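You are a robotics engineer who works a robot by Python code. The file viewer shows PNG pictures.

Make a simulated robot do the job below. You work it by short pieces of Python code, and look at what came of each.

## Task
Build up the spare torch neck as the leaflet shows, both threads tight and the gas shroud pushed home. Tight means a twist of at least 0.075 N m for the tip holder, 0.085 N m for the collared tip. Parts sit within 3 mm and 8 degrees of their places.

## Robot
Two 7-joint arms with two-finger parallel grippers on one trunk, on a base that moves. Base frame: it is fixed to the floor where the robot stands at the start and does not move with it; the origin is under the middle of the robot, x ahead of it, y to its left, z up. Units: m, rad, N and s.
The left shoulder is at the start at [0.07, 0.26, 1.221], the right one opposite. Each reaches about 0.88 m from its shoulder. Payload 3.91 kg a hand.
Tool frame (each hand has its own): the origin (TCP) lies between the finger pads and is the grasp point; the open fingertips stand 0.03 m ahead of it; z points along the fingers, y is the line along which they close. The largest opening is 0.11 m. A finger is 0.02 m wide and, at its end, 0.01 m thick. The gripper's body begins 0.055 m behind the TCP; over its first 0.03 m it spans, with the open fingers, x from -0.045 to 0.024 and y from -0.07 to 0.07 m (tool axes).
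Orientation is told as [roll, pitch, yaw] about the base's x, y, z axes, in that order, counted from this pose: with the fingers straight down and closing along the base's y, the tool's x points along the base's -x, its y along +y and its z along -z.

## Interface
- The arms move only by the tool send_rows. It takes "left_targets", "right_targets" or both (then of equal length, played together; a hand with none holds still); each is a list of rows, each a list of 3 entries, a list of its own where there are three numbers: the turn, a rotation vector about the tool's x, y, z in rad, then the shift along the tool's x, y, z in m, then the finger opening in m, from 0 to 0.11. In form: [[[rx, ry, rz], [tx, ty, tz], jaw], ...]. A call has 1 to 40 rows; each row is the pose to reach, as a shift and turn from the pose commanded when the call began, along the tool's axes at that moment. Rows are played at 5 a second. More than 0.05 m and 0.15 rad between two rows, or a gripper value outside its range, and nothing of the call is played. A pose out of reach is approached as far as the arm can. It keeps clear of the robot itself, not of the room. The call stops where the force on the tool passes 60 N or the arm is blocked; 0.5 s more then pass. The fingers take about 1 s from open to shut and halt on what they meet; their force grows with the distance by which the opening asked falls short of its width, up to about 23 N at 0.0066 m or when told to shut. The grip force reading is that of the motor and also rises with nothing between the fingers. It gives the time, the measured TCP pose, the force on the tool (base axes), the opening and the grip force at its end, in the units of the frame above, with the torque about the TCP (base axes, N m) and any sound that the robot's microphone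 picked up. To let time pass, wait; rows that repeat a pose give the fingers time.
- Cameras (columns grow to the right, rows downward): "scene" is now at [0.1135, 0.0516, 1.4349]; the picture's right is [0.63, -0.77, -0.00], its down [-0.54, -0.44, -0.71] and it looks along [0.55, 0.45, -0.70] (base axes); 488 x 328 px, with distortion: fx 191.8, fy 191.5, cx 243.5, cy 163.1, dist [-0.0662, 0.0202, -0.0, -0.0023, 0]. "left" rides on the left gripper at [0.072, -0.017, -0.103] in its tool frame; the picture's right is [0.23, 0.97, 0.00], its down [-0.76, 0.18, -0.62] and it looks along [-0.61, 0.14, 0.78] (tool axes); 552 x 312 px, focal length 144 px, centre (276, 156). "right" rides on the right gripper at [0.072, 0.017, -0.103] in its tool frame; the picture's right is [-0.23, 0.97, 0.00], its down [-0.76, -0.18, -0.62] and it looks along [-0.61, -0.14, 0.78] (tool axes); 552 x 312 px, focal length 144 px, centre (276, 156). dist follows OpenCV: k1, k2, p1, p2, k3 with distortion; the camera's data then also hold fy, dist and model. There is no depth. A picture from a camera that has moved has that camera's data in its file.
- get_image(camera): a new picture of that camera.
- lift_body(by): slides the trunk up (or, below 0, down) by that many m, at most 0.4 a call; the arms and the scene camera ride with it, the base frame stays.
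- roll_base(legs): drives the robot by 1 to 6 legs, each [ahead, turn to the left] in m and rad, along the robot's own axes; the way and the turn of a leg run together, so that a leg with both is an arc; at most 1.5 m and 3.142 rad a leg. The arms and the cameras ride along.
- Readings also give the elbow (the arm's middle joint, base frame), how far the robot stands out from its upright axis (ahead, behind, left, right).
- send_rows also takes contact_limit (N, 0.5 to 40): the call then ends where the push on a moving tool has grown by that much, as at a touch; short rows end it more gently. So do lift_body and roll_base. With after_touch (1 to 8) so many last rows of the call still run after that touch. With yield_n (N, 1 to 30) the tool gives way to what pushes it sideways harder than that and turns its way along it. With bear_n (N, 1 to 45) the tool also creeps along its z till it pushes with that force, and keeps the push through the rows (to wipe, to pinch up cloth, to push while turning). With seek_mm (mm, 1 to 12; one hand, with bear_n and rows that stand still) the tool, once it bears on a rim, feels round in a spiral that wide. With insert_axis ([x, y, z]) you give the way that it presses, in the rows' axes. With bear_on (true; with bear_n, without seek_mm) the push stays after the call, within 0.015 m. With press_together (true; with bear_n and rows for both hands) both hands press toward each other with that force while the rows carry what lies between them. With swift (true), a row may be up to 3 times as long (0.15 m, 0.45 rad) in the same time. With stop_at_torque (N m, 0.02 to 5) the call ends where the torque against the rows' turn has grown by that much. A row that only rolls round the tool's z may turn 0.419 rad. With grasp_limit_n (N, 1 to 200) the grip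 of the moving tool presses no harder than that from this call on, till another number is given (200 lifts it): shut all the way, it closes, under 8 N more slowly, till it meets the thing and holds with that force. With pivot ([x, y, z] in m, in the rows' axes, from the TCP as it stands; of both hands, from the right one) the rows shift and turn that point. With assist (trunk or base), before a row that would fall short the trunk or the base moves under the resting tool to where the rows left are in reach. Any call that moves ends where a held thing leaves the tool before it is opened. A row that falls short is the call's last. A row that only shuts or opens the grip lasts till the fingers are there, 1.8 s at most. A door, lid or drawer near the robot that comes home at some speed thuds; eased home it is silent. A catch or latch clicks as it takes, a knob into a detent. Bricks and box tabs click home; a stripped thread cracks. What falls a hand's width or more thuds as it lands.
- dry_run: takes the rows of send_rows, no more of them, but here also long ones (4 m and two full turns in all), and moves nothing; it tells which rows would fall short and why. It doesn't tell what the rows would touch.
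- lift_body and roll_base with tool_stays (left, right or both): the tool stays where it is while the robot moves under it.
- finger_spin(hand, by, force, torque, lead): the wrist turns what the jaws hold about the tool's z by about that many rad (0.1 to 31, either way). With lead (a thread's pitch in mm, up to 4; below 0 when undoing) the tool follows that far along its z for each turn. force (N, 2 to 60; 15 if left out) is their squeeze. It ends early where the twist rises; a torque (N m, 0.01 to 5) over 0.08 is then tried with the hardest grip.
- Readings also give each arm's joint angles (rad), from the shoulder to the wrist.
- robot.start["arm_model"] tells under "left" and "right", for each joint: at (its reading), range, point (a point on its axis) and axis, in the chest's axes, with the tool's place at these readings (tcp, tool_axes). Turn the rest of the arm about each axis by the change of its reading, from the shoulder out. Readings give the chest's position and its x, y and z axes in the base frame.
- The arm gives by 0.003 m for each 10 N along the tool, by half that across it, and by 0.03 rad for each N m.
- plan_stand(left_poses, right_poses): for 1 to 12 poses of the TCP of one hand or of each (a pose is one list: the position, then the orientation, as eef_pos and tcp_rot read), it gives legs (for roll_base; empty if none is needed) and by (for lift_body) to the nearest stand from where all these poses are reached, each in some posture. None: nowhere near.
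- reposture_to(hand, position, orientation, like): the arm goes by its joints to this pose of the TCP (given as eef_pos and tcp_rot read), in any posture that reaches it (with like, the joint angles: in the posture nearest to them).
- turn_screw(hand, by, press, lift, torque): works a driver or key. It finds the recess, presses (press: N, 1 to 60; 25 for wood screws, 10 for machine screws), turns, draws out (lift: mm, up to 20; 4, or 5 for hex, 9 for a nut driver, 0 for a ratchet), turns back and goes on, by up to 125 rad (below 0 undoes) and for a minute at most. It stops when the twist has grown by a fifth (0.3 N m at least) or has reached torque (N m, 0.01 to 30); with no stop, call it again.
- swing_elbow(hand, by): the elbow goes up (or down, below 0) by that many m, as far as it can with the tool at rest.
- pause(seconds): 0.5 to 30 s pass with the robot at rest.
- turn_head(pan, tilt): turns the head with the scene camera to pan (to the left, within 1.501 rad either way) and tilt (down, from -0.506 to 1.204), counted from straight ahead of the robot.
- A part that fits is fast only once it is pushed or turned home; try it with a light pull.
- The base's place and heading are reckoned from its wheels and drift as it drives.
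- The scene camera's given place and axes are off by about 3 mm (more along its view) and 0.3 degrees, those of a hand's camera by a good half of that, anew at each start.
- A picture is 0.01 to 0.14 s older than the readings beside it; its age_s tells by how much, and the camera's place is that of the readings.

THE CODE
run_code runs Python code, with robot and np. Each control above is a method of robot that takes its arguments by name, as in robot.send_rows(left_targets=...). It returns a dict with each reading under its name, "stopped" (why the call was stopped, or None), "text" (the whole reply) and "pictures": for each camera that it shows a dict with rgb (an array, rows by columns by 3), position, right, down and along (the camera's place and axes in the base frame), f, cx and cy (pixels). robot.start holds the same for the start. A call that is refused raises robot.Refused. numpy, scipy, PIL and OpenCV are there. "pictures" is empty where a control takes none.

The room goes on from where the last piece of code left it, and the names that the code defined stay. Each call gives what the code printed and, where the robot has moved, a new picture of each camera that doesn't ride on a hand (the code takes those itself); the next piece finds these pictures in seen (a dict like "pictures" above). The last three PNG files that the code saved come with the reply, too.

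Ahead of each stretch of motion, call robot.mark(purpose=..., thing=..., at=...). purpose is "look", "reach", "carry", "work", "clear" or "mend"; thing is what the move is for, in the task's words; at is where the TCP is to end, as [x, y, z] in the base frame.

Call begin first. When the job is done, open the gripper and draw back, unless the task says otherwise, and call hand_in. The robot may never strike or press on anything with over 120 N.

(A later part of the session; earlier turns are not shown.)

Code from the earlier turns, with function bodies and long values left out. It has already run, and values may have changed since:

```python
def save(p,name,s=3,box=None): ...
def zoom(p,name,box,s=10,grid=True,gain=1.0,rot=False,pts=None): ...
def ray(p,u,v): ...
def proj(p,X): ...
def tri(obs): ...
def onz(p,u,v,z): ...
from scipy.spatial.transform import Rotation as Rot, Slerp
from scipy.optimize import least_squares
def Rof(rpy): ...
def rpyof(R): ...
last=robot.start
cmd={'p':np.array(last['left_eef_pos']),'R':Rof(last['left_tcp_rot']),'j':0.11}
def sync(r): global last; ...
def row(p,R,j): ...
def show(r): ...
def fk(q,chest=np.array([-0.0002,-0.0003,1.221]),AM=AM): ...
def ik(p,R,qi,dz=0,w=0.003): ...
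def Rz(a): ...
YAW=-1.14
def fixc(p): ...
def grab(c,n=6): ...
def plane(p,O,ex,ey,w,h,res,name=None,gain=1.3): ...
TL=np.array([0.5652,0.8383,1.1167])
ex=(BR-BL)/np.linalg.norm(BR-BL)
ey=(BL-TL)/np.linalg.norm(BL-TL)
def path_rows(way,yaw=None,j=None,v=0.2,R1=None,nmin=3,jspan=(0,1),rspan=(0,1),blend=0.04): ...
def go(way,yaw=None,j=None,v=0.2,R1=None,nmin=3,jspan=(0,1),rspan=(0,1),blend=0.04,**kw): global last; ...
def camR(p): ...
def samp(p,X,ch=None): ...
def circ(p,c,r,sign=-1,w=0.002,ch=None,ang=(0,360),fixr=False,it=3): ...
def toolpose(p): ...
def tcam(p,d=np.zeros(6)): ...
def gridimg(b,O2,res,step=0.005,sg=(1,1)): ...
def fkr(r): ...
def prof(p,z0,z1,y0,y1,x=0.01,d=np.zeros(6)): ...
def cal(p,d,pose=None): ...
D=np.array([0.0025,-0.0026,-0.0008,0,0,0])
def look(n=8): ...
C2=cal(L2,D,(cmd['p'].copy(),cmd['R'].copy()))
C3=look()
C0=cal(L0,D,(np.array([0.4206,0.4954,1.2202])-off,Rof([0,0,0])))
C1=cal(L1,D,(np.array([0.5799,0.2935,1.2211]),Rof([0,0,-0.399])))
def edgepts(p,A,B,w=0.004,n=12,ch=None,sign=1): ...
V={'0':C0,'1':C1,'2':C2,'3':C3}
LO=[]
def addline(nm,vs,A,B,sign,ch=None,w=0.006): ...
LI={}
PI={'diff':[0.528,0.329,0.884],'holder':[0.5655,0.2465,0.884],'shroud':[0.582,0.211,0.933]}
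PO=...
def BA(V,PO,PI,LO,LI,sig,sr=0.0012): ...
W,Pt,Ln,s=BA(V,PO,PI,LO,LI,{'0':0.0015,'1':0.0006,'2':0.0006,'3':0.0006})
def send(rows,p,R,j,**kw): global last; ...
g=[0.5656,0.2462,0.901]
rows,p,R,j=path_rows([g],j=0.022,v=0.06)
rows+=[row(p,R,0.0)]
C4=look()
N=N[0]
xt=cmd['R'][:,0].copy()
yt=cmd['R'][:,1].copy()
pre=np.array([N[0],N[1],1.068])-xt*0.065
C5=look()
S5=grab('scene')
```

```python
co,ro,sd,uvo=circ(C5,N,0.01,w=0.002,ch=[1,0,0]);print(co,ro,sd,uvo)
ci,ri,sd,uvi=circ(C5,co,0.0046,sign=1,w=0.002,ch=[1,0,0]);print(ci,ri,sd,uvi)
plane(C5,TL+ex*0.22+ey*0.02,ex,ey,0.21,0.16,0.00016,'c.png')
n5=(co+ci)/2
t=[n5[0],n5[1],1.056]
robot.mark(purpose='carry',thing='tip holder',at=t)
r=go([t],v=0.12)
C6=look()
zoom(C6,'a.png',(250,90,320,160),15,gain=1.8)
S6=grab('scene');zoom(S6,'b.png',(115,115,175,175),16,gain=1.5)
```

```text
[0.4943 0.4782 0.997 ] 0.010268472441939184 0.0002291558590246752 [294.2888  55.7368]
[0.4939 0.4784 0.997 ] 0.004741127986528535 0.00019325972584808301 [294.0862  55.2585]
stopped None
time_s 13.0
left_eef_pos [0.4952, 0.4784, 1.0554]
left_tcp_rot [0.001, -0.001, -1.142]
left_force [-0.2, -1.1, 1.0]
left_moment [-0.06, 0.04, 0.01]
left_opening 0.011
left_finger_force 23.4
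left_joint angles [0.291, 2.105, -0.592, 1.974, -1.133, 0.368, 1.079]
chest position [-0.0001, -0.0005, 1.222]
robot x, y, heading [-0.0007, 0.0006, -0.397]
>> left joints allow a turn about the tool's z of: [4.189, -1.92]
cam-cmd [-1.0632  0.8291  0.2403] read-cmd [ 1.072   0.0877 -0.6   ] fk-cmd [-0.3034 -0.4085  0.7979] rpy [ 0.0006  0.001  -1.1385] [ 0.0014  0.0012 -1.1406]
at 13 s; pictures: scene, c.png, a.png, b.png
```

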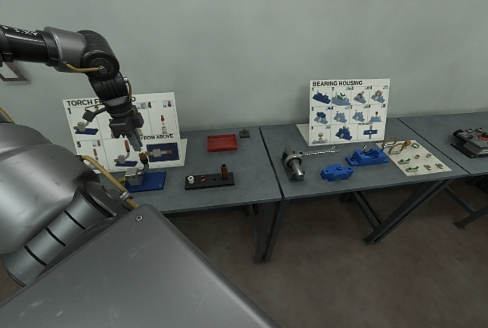

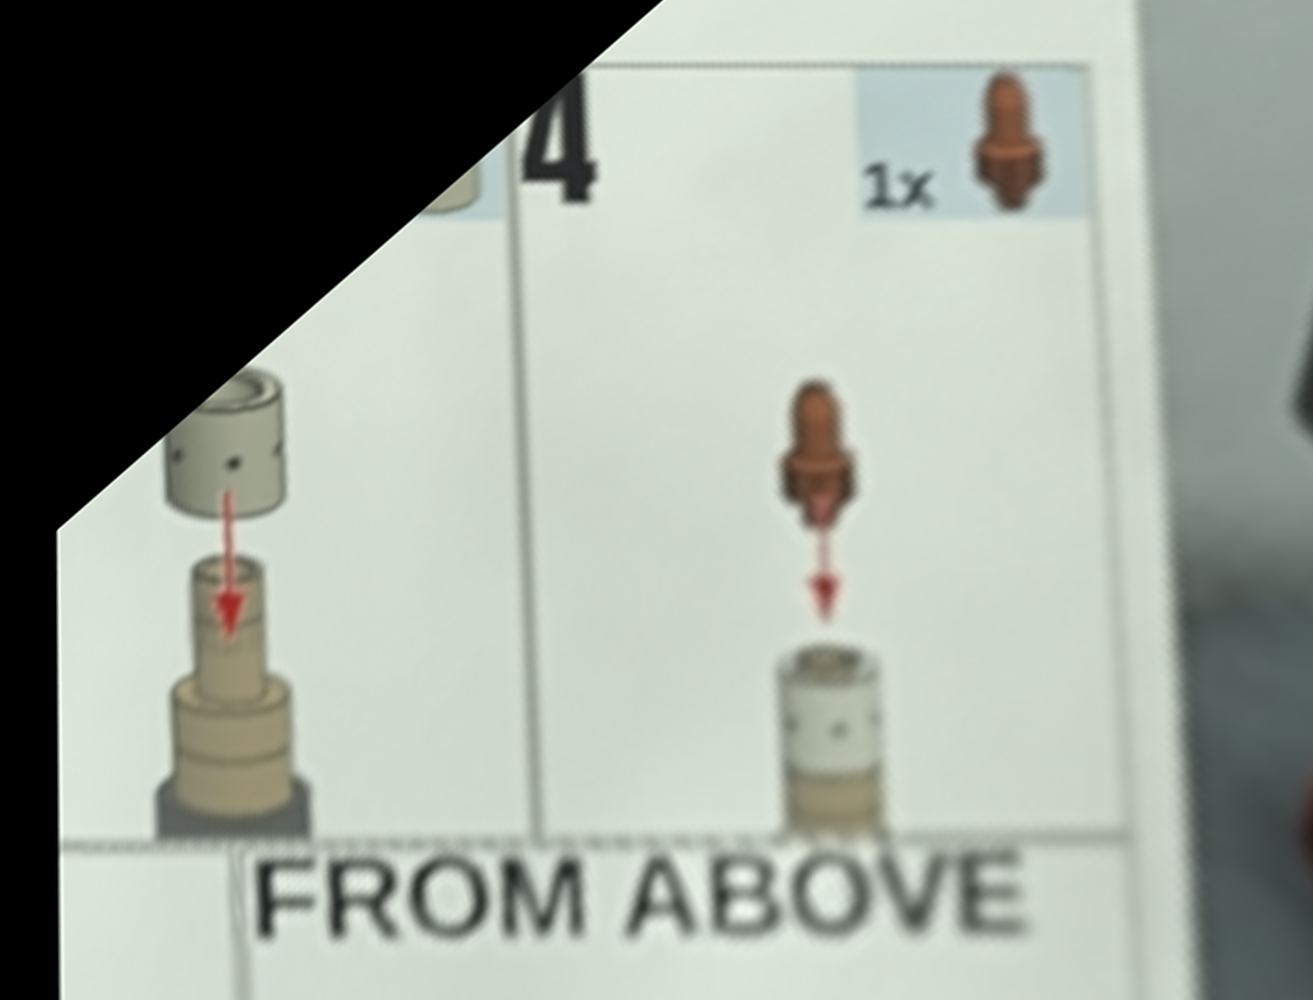

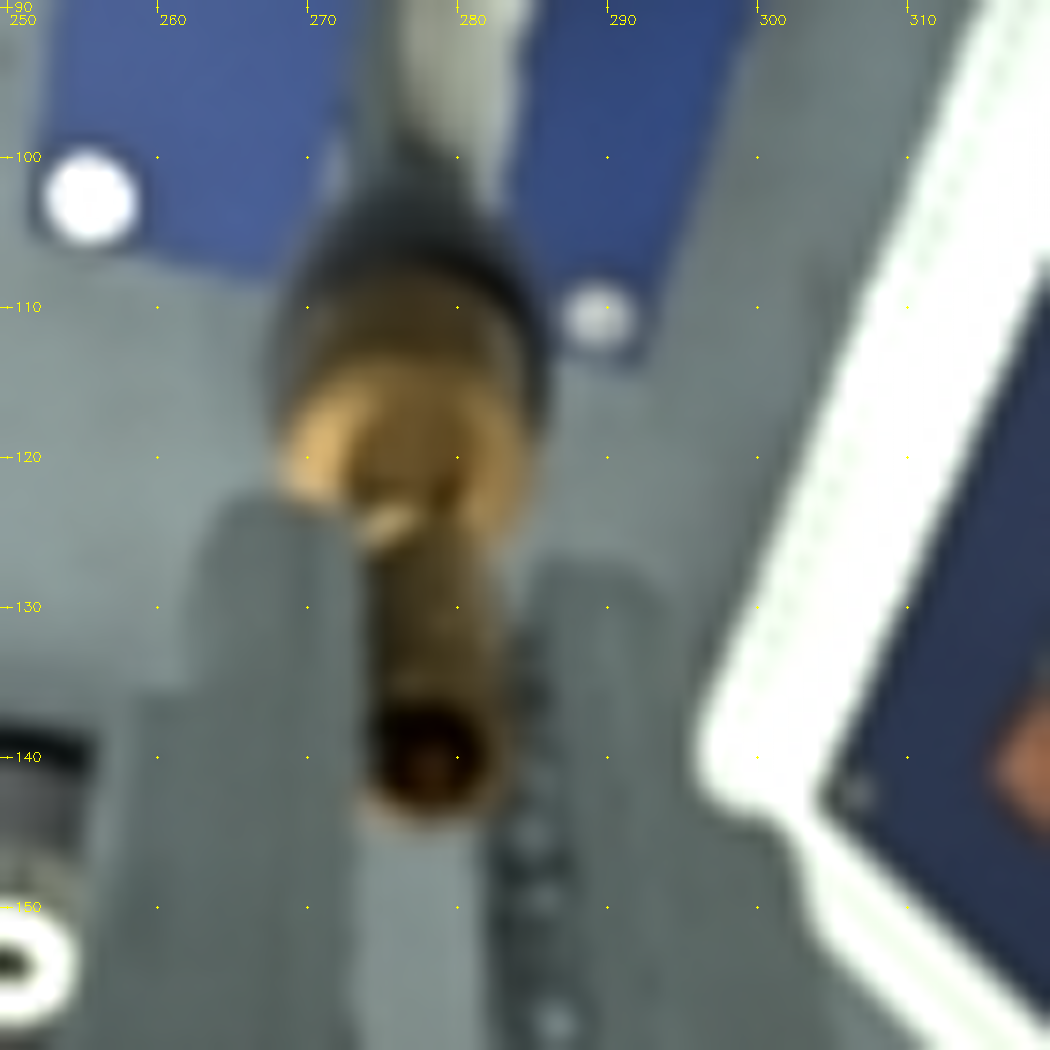

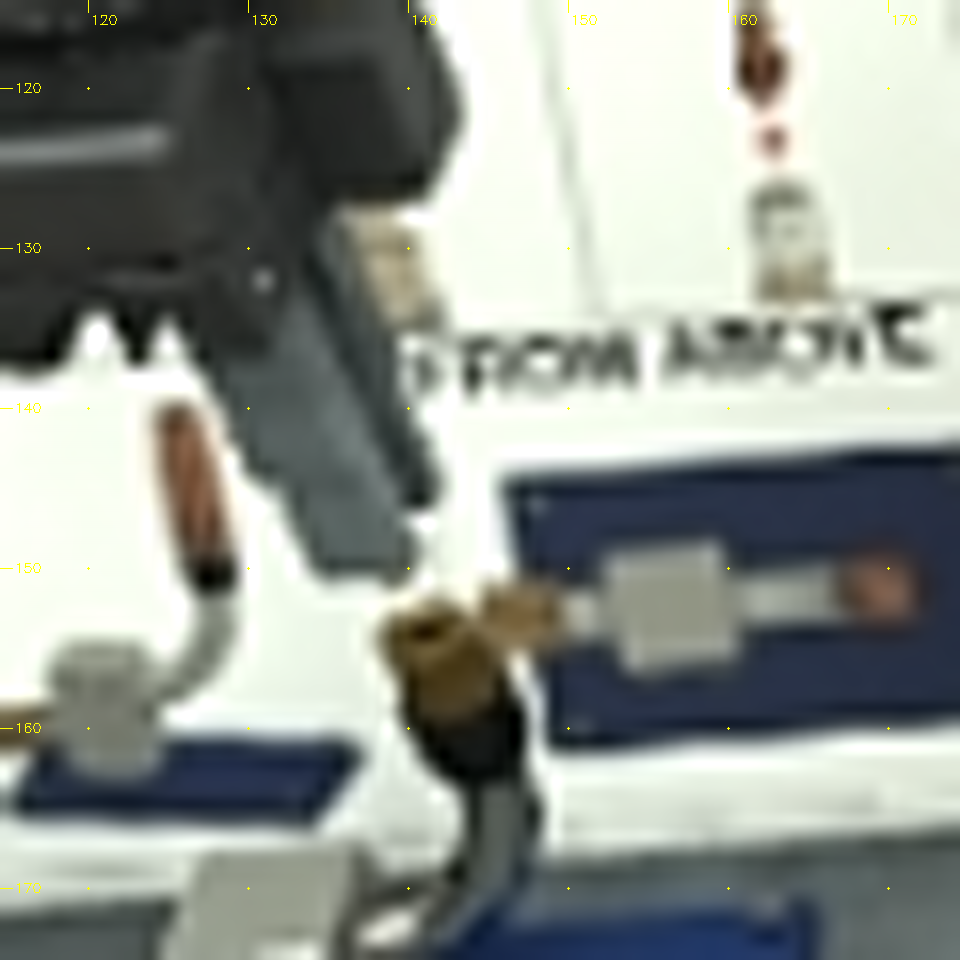

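```python
def ring(c,r,n=60):
    th=np.linspace(0,2*np.pi,n,endpoint=False);return np.array(c)+r*np.stack([np.cos(th),np.sin(th),0*th],1)
ax=np.degrees(np.arctan2(xt[1],xt[0]));print(ax)
c,rr,sd,uv=circ(C6,n5,0.0102,w=0.002,ch=[1,0,0],ang=(ax-110,ax+90));print(c,rr,sd,uv,proj(C6,n5))
print(tri([(C5,*(uvo+uvi)/2),(C6,*uv)]))
p0=cmd['p']
c2,rr,sd,uv2=circ(C6,p0-[0,0,.0164],0.004,sign=1,w=0.0015,ch=[1,0,0]);print('holder top',(c2-p0)@cmd['R'],rr,sd)
pts=np.vstack([ring(n5,.01),ring(n5,.0047,30),ring(n5-[0,0,.02],.01),ring(p0-[0,0,.0164],.006,30),ring(p0-[0,0,.0384],.006,30)])
zoom(C6,'a.png',(255,98,300,152),22,gain=1.8,pts=proj(C6,pts))
zoom(C5,'b.png',(255,110,300,152),22,gain=1.8,pts=proj(C6,np.vstack([ring(p0-[0,0,.0164],.006,30),ring(p0-[0,0,.0384],.006,30),ring(p0-[0,0,.0444],.004,30)])))
```

```text
114.68281135508617
[0.4928 0.4788 0.997 ] 0.008997226876487917 0.0003684554922043592 [276.744  120.3281] [[277.3082 121.2522]]
(array([0.494 , 0.4782, 0.9946]), [0.0004760951397816682, 0.00047609513978154094])
holder top [ 0.0004 -0.      0.0164] 0.00408992679936994 0.00033351320268946094
at 13 s; pictures: a.png, b.png
```

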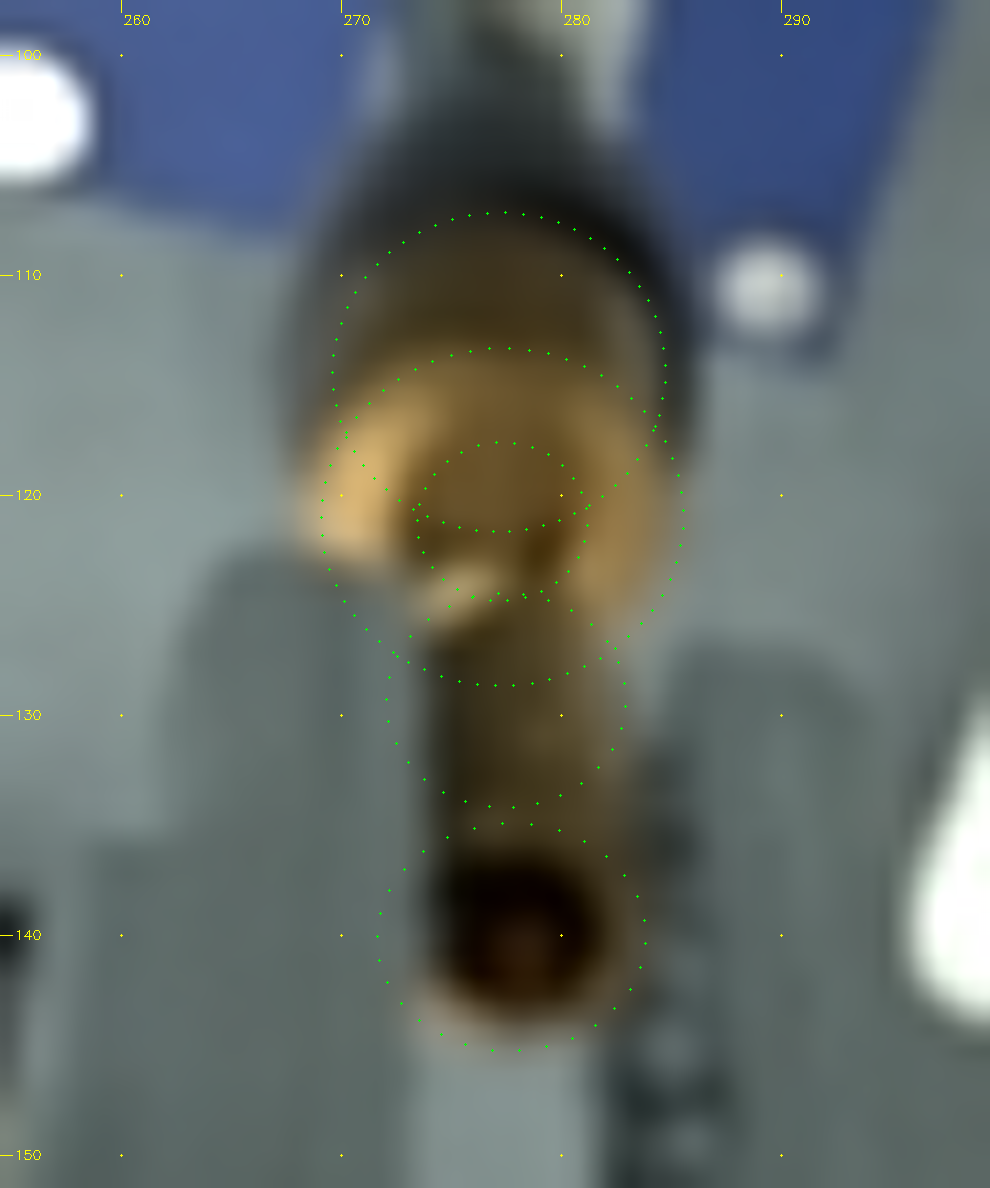

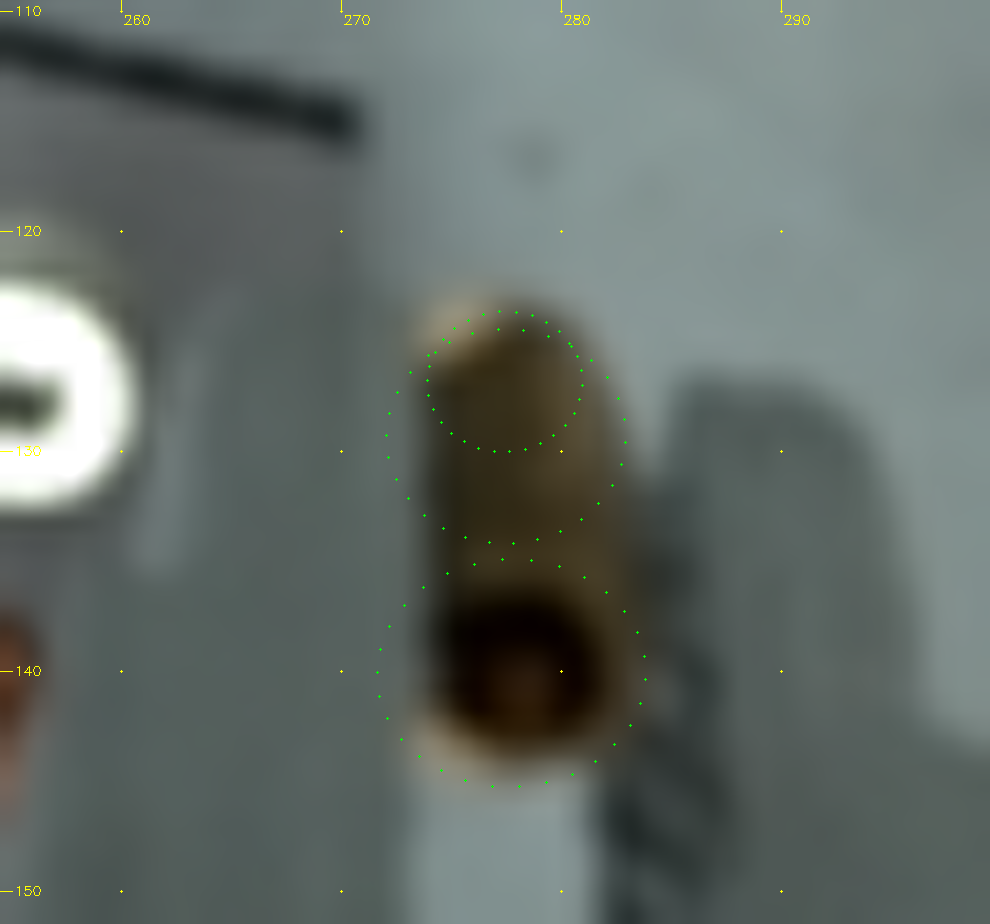

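```python
NK=n5-0.0006*yt
t=[NK[0],NK[1],1.035]
robot.mark(purpose='carry',thing='tip holder',at=[NK[0],NK[1],1.039])
zs=[1.053,1.049,1.046,1.044]+list(np.arange(1.043,1.0345,-0.001))
rows=[row([NK[0],NK[1],z],cmd['R'],0) for z in zs]
Rn=cmd['R'].copy()
r=send(rows,t,Rn,0,contact_limit=3)
C7=look()
C7=cal(C7['raw'],D,(np.array([NK[0],NK[1],cmd['p'][2]]),Rn))
p0=np.array([NK[0],NK[1],cmd['p'][2]])
pts=np.vstack([ring(NK,.01),ring(NK-[0,0,.02],.01),ring(p0-[0,0,.0164],.006,30),ring(p0-[0,0,.0384],.006,30)])
zoom(C7,'a.png',(255,98,300,152),22,gain=1.8,pts=proj(C7,pts))
```

```text
stopped stopped in row 9 (left hand): the force on the tool changed by as much as was asked; the commanded pose now lies on the row's line, as far along as the tool got
time_s 15.2
left_eef_pos [0.4938, 0.4776, 1.0413]
left_tcp_rot [0.001, -0.001, -1.142]
left_force [0.2, -0.2, 0.3]
left_moment [0.0, 0.01, 0.0]
left_opening 0.0109
left_finger_force 23.1
left_joint angles [0.293, 2.079, -0.616, 1.979, -1.119, 0.335, 1.084]
chest position [-0.0002, -0.0006, 1.222]
robot x, y, heading [-0.0007, 0.0006, -0.397]
>> left joints allow a turn about the tool's z of: [4.189, -1.92]
>> stopped in row 9 (left hand): the force on the tool changed by as much as was asked; the commanded pose now lies on the row's line, as far along as the tool got
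cam-cmd [-0.4333  1.3516 -0.0961] read-cmd [0. 0. 0.] fk-cmd [-0.4621 -0.1356  0.7643] rpy [ 0.0008  0.0015 -1.1418] [ 0.0006  0.0001 -1.1407]
at 15 s; pictures: scene, a.png
```

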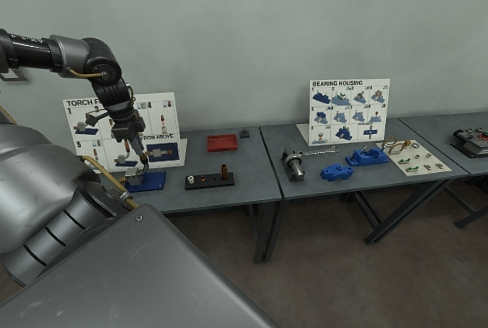

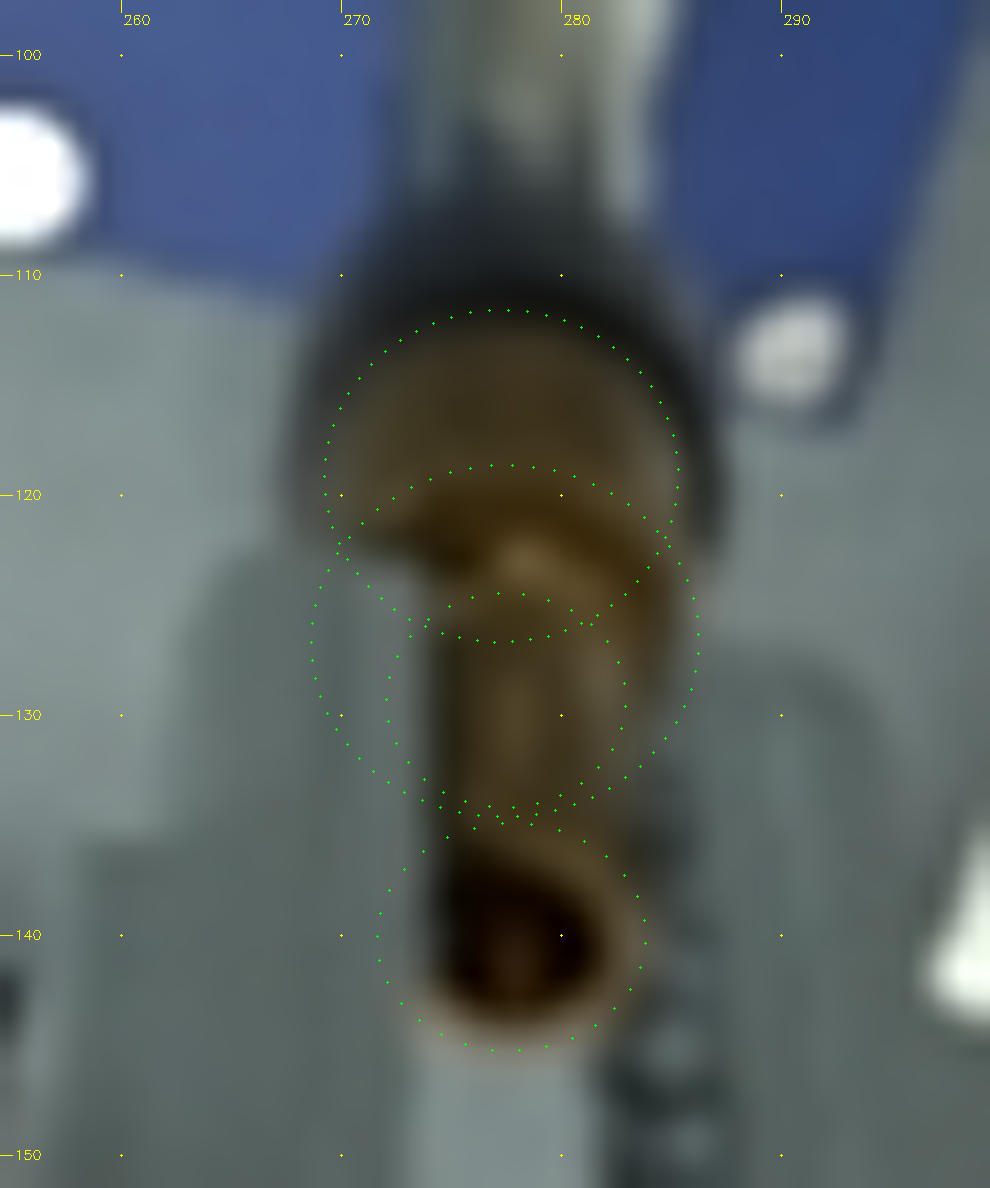

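```python
robot.mark(purpose='work',thing='tip holder',at=[NK[0],NK[1],1.040])
still=lambda j:[[0,0,0],[0,0,0],j]
r=robot.send_rows(left_targets=[still(0)]*3,bear_n=6,seek_mm=2);sync(r);show(r)
C8=look()
p0=np.array([NK[0],NK[1],cmd['p'][2]])
C8=cal(C8['raw'],D,(p0,Rn))
pts=np.vstack([ring(NK,.01),ring(NK-[0,0,.02],.01),ring(p0-[0,0,.0164],.006,30),ring(p0-[0,0,.0384],.006,30)])
zoom(C8,'a.png',(255,98,300,152),22,gain=1.8,pts=proj(C8,pts))
```

```text
stopped stopped in row 3 (left hand): it sank and bears again, or is held from two sides; the commanded pose is now the measured one
time_s 29.7
left_eef_pos [0.4938, 0.4774, 1.0409]
left_tcp_rot [0.002, 0.005, -1.14]
left_force [-1.9, 3.1, -3.2]
left_moment [0.07, 0.02, 0.0]
left_opening 0.0109
left_finger_force 23.0
left_joint angles [0.297, 2.073, -0.607, 1.983, -1.134, 0.328, 1.091]
chest position [0.0005, 0.0007, 1.2199]
robot x, y, heading [-0.0007, 0.0006, -0.397]
>> left_mean force: [-0.02, 1.3, 5.49]
>> right_mean force: [0.04, 0.03, -0.02]
>> left joints allow a turn about the tool's z of: [4.189, -1.92]
>> the left tool went since the first touch: [0.0001, -0.0001, -0.0004]
>> stopped in row 3 (left hand): it sank and bears again, or is held from two sides; the commanded pose is now the measured one
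cam-cmd [ 0.2643  1.749  -0.3994] read-cmd [0. 0. 0.] fk-cmd [ 0.5063  0.0008 -0.9447] rpy [ 0.0016  0.006  -1.1364] [ 0.0026  0.0036 -1.1384]
at 30 s; pictures: scene, a.png
```

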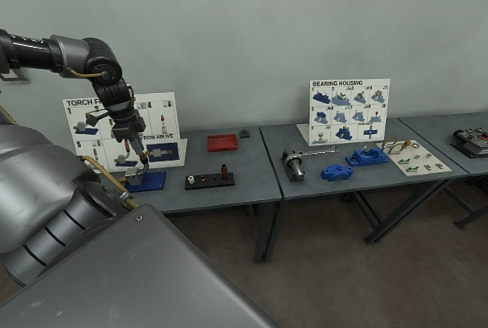

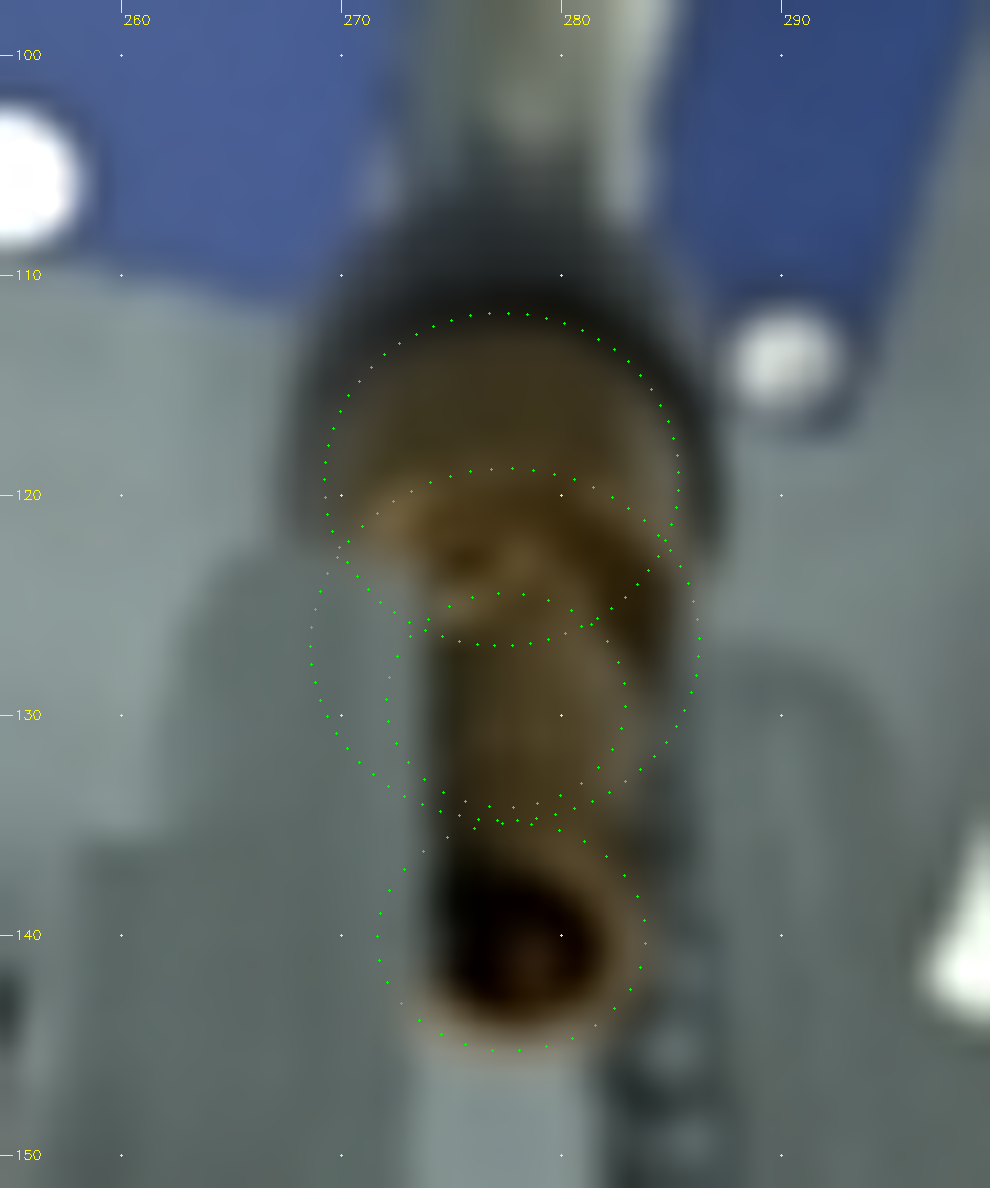

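```python
r=robot.pause(seconds=0.5);show(r)
```

```text
stopped None
time_s 30.2
left_eef_pos [0.4938, 0.4774, 1.0409]
left_tcp_rot [0.002, 0.005, -1.135]
left_force [-0.9, 1.3, -2.0]
left_moment [0.03, 0.06, 0.01]
left_opening 0.0109
left_finger_force 23.1
left_joint angles [0.298, 2.073, -0.611, 1.983, -1.133, 0.328, 1.091]
chest position [0.0007, 0.0004, 1.22]
robot x, y, heading [-0.0007, 0.0006, -0.397]
>> left_mean force: [-0.76, 1.92, -2.04]
>> right_mean force: [-0.11, -0.07, -0.23]
at 30 s; pictures: scene
```

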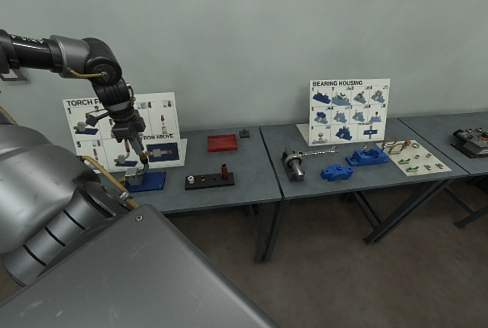

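```python
robot.mark(purpose='work',thing='tip holder',at=[NK[0],NK[1],1.036])
r=robot.finger_spin(hand='left',by=12.6,lead=1.25,torque=0.12);sync(r);show(r)
C9=look()
C9=cal(C9['raw'],D)
p0=np.array([NK[0],NK[1],cmd['p'][2]])
zoom(C9,'a.png',(250,98,305,155),20,gain=1.8)
```

```text
stopped None
time_s 55.0
left_eef_pos [0.4949, 0.4782, 1.0379]
left_tcp_rot [-0.003, -0.001, 1.971]
left_force [0.7, 0.2, 0.1]
left_moment [-0.02, 0.02, 0.03]
left_opening 0.0194
left_finger_force 0.1
left_joint angles [0.155, 2.178, -0.665, 1.997, -0.904, 0.361, -2.047]
chest position [-0.0003, -0.0002, 1.221]
robot x, y, heading [-0.0007, 0.0006, -0.397]
>> left_mean force: [-0.07, -0.2, -0.66]
>> right_mean force: [-0.24, -0.23, -0.35]
>> fingers rolled: 12.601
>> strokes: 5
cam-cmd [-1.6117  0.4449 -1.3223] read-cmd [0. 0. 0.] fk-cmd [-2.2884  0.211  -0.9054] rpy [-0.0035 -0.0019  1.9726] [-0.0028 -0.0021  1.9705]
at 55 s; pictures: scene, a.png
```

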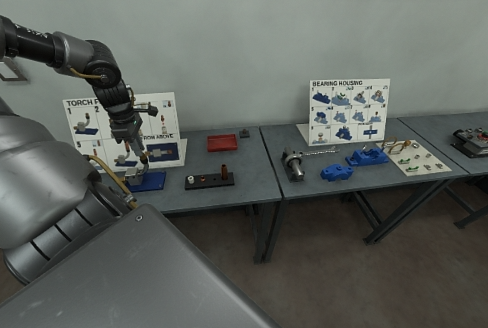

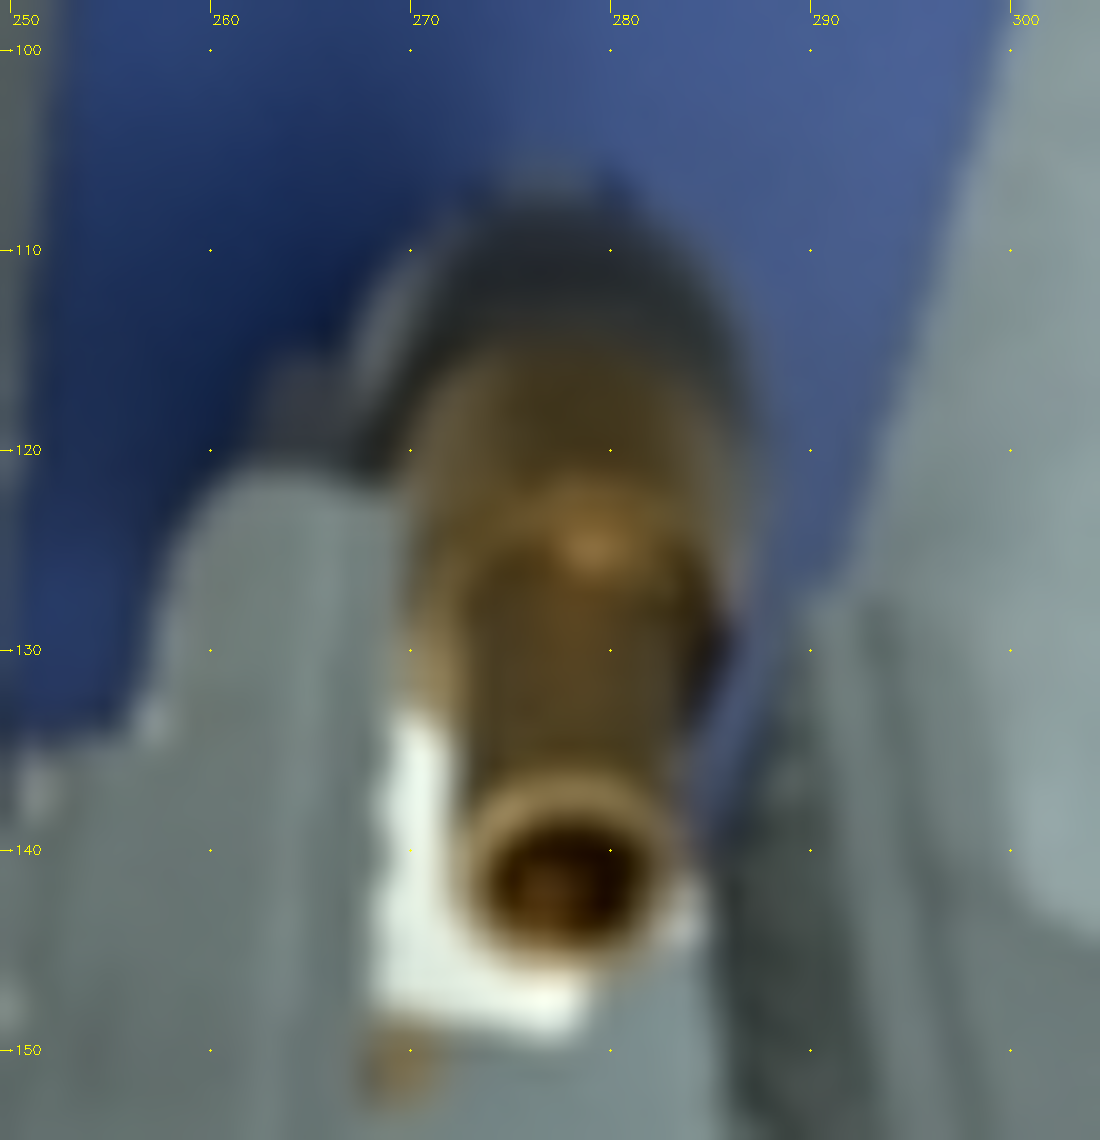

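```python
r=robot.finger_spin(hand='left',by=18.8,lead=1.25,torque=0.12);sync(r);show(r)
C10=look()
C10=cal(C10['raw'],D)
zoom(C10,'a.png',(250,98,305,155),20,gain=1.8)
```

```text
stopped the twist at the wrist rose to the torque asked for
time_s 92.1
left_eef_pos [0.4948, 0.4787, 1.0329]
left_tcp_rot [-0.005, 0.016, -2.912]
left_force [0.2, 0.5, 0.4]
left_moment [-0.01, 0.02, 0.02]
left_opening 0.0191
left_finger_force 0.2
left_joint angles [0.297, 2.075, -0.641, 1.993, -1.093, 0.304, -0.679]
chest position [-0.0003, -0.0002, 1.221]
robot x, y, heading [-0.0007, 0.0006, -0.397]
>> left_mean force: [0.3, -0.15, 0.23]
>> right_mean force: [0.44, -0.03, -0.36]
>> fingers rolled: 12.165
>> strokes: 7
cam-cmd [-0.4098  1.1845  0.1324] read-cmd [0. 0. 0.] fk-cmd [-2.1168 -0.3345  0.4065] rpy [-0.0062  0.015  -2.9115] [-0.0042  0.0139 -2.9134]
at 92 s; pictures: scene, a.png
```

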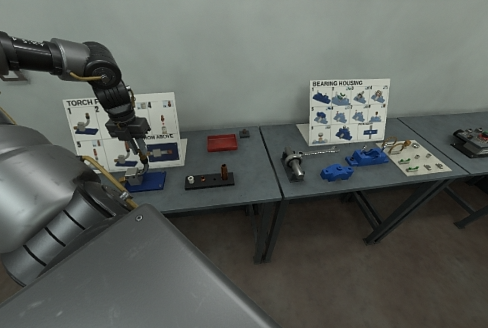

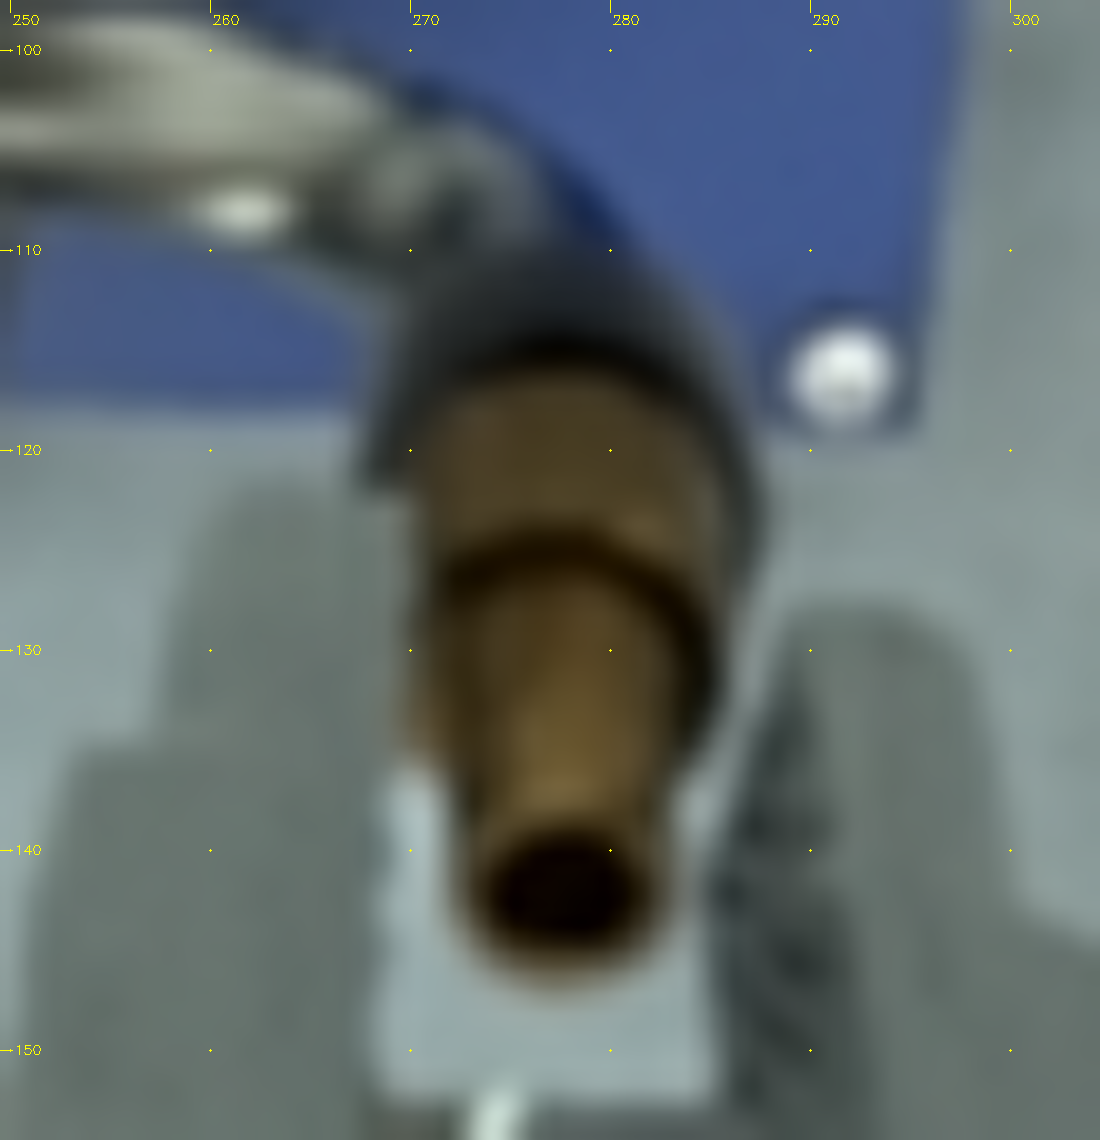

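```python
T10=tcam(C10,D);T9=tcam(C9,D)
for zt in (0.013,0.0145,0.016):
    c,rr,sd,uv=circ(T10,[0,0,zt],0.004,sign=1,w=0.0015,ch=[1,0,0]);print('10',c,rr,sd,uv)
    c,rr,sd,uv=circ(T9,[0,0,zt],0.004,sign=1,w=0.0015,ch=[1,0,0]);print('9',c,rr,sd,uv)
c=circ(T10,[0,0,0.0145],0.004,sign=1,w=0.0015,ch=[1,0,0])[0]
pts=np.vstack([ring(c,.006,30),ring(c+[0,0,.022],.006,30),ring(c+[0,0,.022],.01),ring(c+[0,0,.041],.01)])
zoom(T10,'a.png',(255,105,300,155),22,gain=1.8,pts=proj(T10,pts))
```

```text
10 [-0.0004  0.      0.013 ] 0.004111808863645858 0.0002750781202229342 [277.6791 142.4899]
9 [ 0.0001 -0.0001  0.013 ] 0.003940426300367098 0.00020043558848536192 [277.6655 141.9747]
10 [-0.0013  0.0003  0.0145] 0.0041178939526450254 0.00027761150350358576 [277.682  142.4516]
9 [-0.0008  0.0001  0.0145] 0.003972173715552387 0.00019227617219155324 [277.6886 141.9547]
10 [-0.0022  0.0005  0.016 ] 0.0041222059256972865 0.0002939704453347951 [277.6645 142.4057]
9 [-0.0017  0.0004  0.016 ] 0.004000575433743877 0.00018059813218666498 [277.7132 141.9301]
at 92 s; pictures: a.png
```

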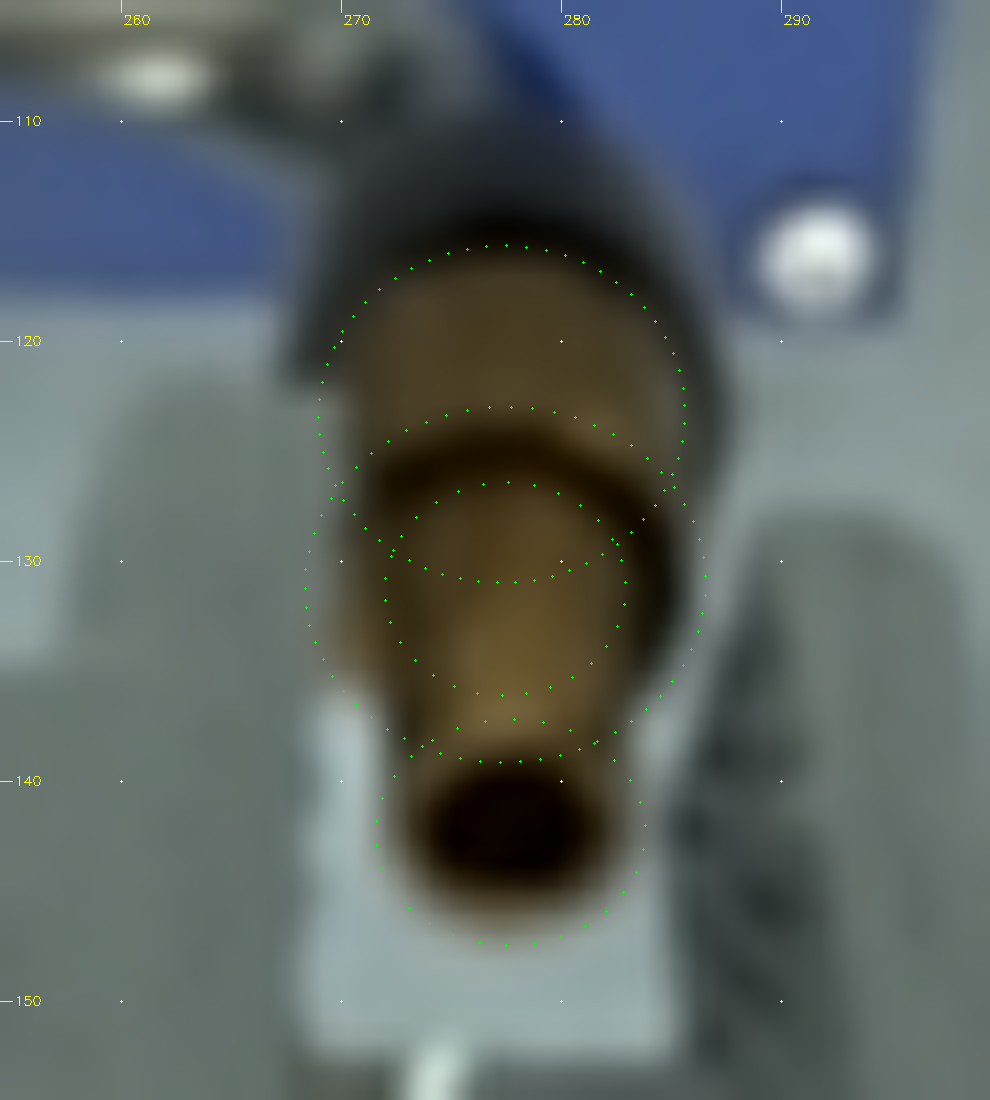

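```python
def sync2(raw=None):
    if raw is None: raw=grab('left',1)
    t,R=toolpose(raw);P_,R_=fkr(last)
    ps=np.array([t-np.array([-.6,1.5,-.7])*1e-3,np.array(last['left_eef_pos'])-np.array([.6,.3,-.3])*1e-3,P_-np.array([-.75,-.05,.7])*1e-3])
    cmd['p']=ps.mean(0)
    cmd['R']=Rot.from_matrix([R,R_,Rof(last['left_tcp_rot'])]).mean().as_matrix()
    print('synced',cmd['p'],rpyof(cmd['R']))
sync2(C10['raw']);cmd['j']=0.02
print('neck by this view',cmd['p']+cmd['R']@np.array([-0.0013,0.0003,0.0145]),NK)
dif=np.array([0.5284,0.3278,0.8848])
robot.mark(purpose='reach',thing='gas diffuser',at=[dif[0],dif[1],0.93])
p=cmd['p']
r=go([[p[0],p[1],1.085],[dif[0],dif[1],1.05],[dif[0],dif[1],0.93]],YAW,0.036,v=0.18,rspan=(0.08,0.95),blend=0.05)
C11=look()
c,rr,sd,uv=circ(C11,dif,0.0102,w=0.003,ch=[1,0,0]);print(c,rr,sd,uv)
c2,rr,sd,uv=circ(C11,c,0.006,sign=1,w=0.002,ch=[1,0,0]);print(c2,rr,sd,uv)
zoom(C11,'a.png',(240,90,320,170),13,gain=1.3,pts=proj(C11,np.vstack([ring(dif,.01),ring(dif-[0,0,.022],.01)])))
```

```text
Traceback (most recent call last):
  File "code26", line 9, in <module>
    sync2(C10['raw']);cmd['j']=0.02
          ~~~^^^^^^^
KeyError: 'raw'
at 92 s; pictures: none, as the robot has not moved
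```

```python
sync2();cmd['j']=0.02
print('neck by this view',cmd['p']+cmd['R']@np.array([-0.0013,0.0003,0.0145]),NK)
dif=np.array([0.5284,0.3278,0.8848])
robot.mark(purpose='reach',thing='gas diffuser',at=[dif[0],dif[1],0.93])
p=cmd['p']
r=go([[p[0],p[1],1.09],[dif[0],dif[1],1.05],[dif[0],dif[1],0.93]],YAW,0.036,v=0.18,rspan=(0.08,0.95),blend=0.05)
C11=look()
c,rr,sd,uv=circ(C11,dif,0.0102,w=0.003,ch=[1,0,0]);print(c,rr,sd,uv)
c2,rr,sd,uv=circ(C11,c,0.006,sign=1,w=0.002,ch=[1,0,0]);print(c2,rr,sd,uv)
zoom(C11,'a.png',(240,90,320,170),13,gain=1.3,pts=proj(C11,np.vstack([ring(dif,.01),ring(dif-[0,0,.022],.01)])))
```

```text
synced [0.4942 0.4784 1.0332] [-0.0051  0.015  -2.9123]
neck by this view [0.4932 0.4779 1.0187] [0.4936 0.4781 0.997 ]
stopped None
time_s 96.8
left_eef_pos [0.5279, 0.3285, 0.9305]
left_tcp_rot [0.001, 0.007, -1.14]
left_force [0.0, -0.6, -0.2]
left_moment [0.03, -0.01, 0.02]
left_opening 0.035
left_finger_force 0.2
left_joint angles [-0.648, 2.007, 0.152, 2.11, -0.944, 0.038, 1.557]
chest position [-0.0001, -0.0004, 1.221]
robot x, y, heading [-0.0007, 0.0006, -0.397]
>> left joints allow a turn about the tool's z of: [4.538, -1.396]
cam-cmd [-2.0931  1.7073  0.6105] read-cmd [-0.5  0.7  0.5] fk-cmd [-2.2273  0.4697 -0.0715] rpy [ 0.0015  0.0058 -1.1391] [ 0.0006  0.0063 -1.141 ]
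[0.5288 0.3293 0.8848] 0.010332447543009984 0.00011568193130087459 [278.5175 125.7851]
[0.5287 0.3296 0.8848] 0.006255726170158016 0.00011418207337880536 [278.6063 125.5812]
at 97 s; pictures: scene, a.png
```

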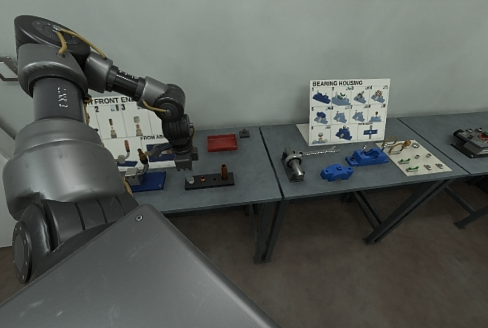

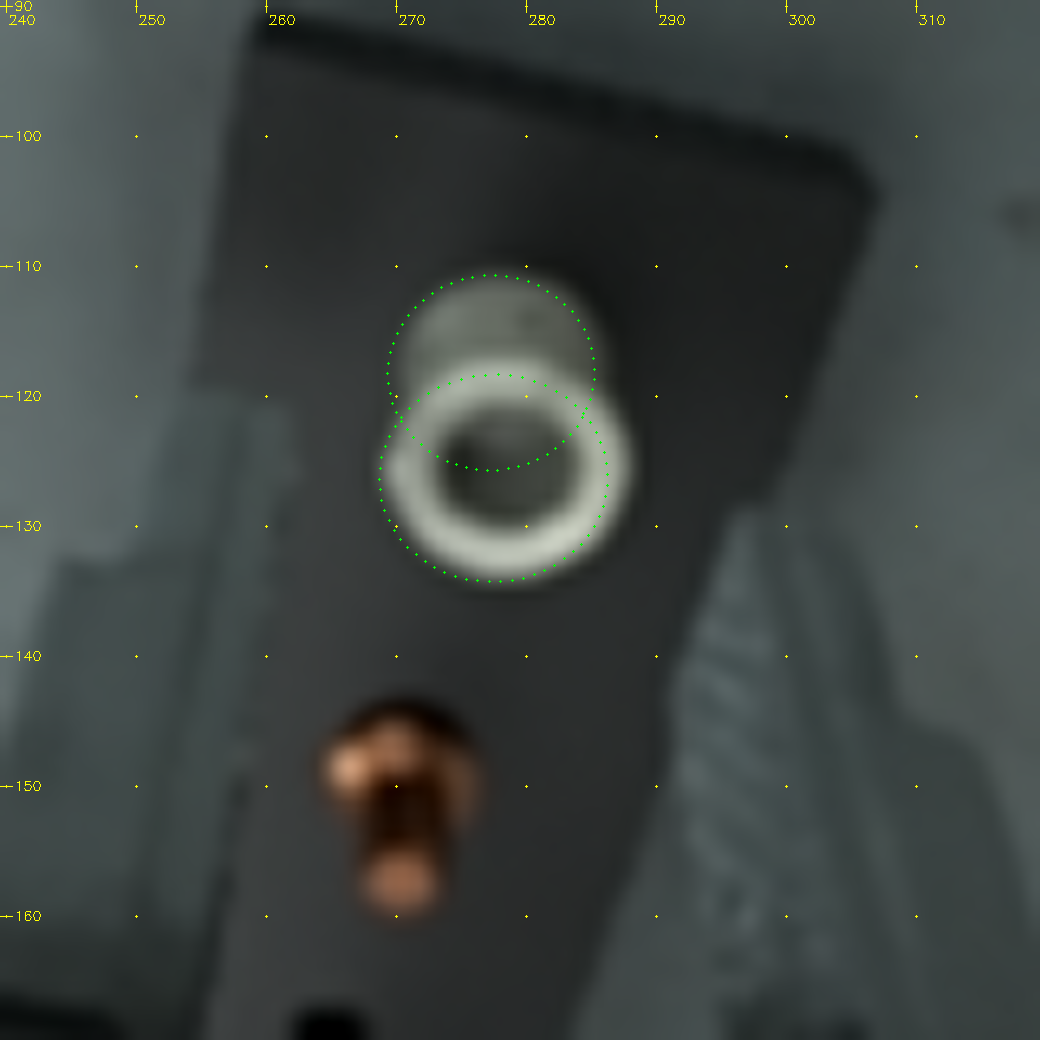

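```python
sync2(C11['raw'])
C11=look()
c,rr,sd,uv=circ(C11,dif,0.0102,w=0.003,ch=[1,0,0]);print(c,rr,sd,uv)
c2,rr,sd,uv2=circ(C11,c,0.006,sign=1,w=0.002,ch=[1,0,0]);print(c2,rr,sd,uv2)
print('tip top',tri([(C11,270.3,157.4),(C4,292.3,93.8),(W['3'],290.2,85.9),(W['2'],281.7,76.9)]))
dd=(c+c2)/2
g=[dd[0],dd[1],0.902]
assert np.linalg.norm(dd-dif)<0.003
robot.mark(purpose='reach',thing='gas diffuser',at=g)
rows,p,R,j=path_rows([g],YAW,j=0.03,v=0.06)
rows+=[row(p,R,0.0)]
r=send(rows,p,R,0.0,grasp_limit_n=14)
C12=look()
zoom(C12,'a.png',(240,100,320,180),13,gain=1.5,pts=proj(C12,np.vstack([ring(dd,.01),ring(dd-[0,0,.022],.01)])))
```

```text
synced [0.527  0.3282 0.9304] [ 0.001   0.0064 -1.14  ]
cam-cmd [-0.7363  1.3316  0.1642] read-cmd [0.8568 0.3243 0.0537] fk-cmd [-0.8705  0.0941 -0.5178] rpy [ 0.0015  0.0058 -1.1391] [ 0.0006  0.0063 -1.141 ]
[0.5275 0.3298 0.8848] 0.010342782000067307 0.00012106237665415665 [278.5188 125.7805]
[0.5274 0.3301 0.8848] 0.006265902980258718 0.00011256627777996451 [278.5993 125.5811]
tip top (array([0.5472, 0.2875, 0.8859]), [9.604268741265642e-05, 0.0002707108335414912, 0.00028358124914358373, 0.0003426691481051827])
stopped None
time_s 98.7
left_eef_pos [0.5285, 0.3298, 0.9013]
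left_tcp_rot [-0.002, -0.002, -1.14]
left_force [0.2, 0.5, 1.9]
left_moment [-0.01, 0.01, 0.03]
left_opening 0.0192
left_finger_force 12.5
left_joint angles [-0.757, 2.0, 0.173, 2.073, -0.876, -0.005, 1.531]
chest position [-0.0003, -0.0003, 1.221]
robot x, y, heading [-0.0007, 0.0006, -0.397]
>> left joints allow a turn about the tool's z of: [4.538, -1.396]
cam-cmd [-0.5143  1.7558 -0.4595] read-cmd [ 1.044  -0.1344 -0.7   ] fk-cmd [ 0.4106 -0.4106  0.1578] rpy [-0.0021 -0.0011 -1.1395] [-0.0006 -0.0018 -1.1412]
at 99 s; pictures: scene, a.png
```

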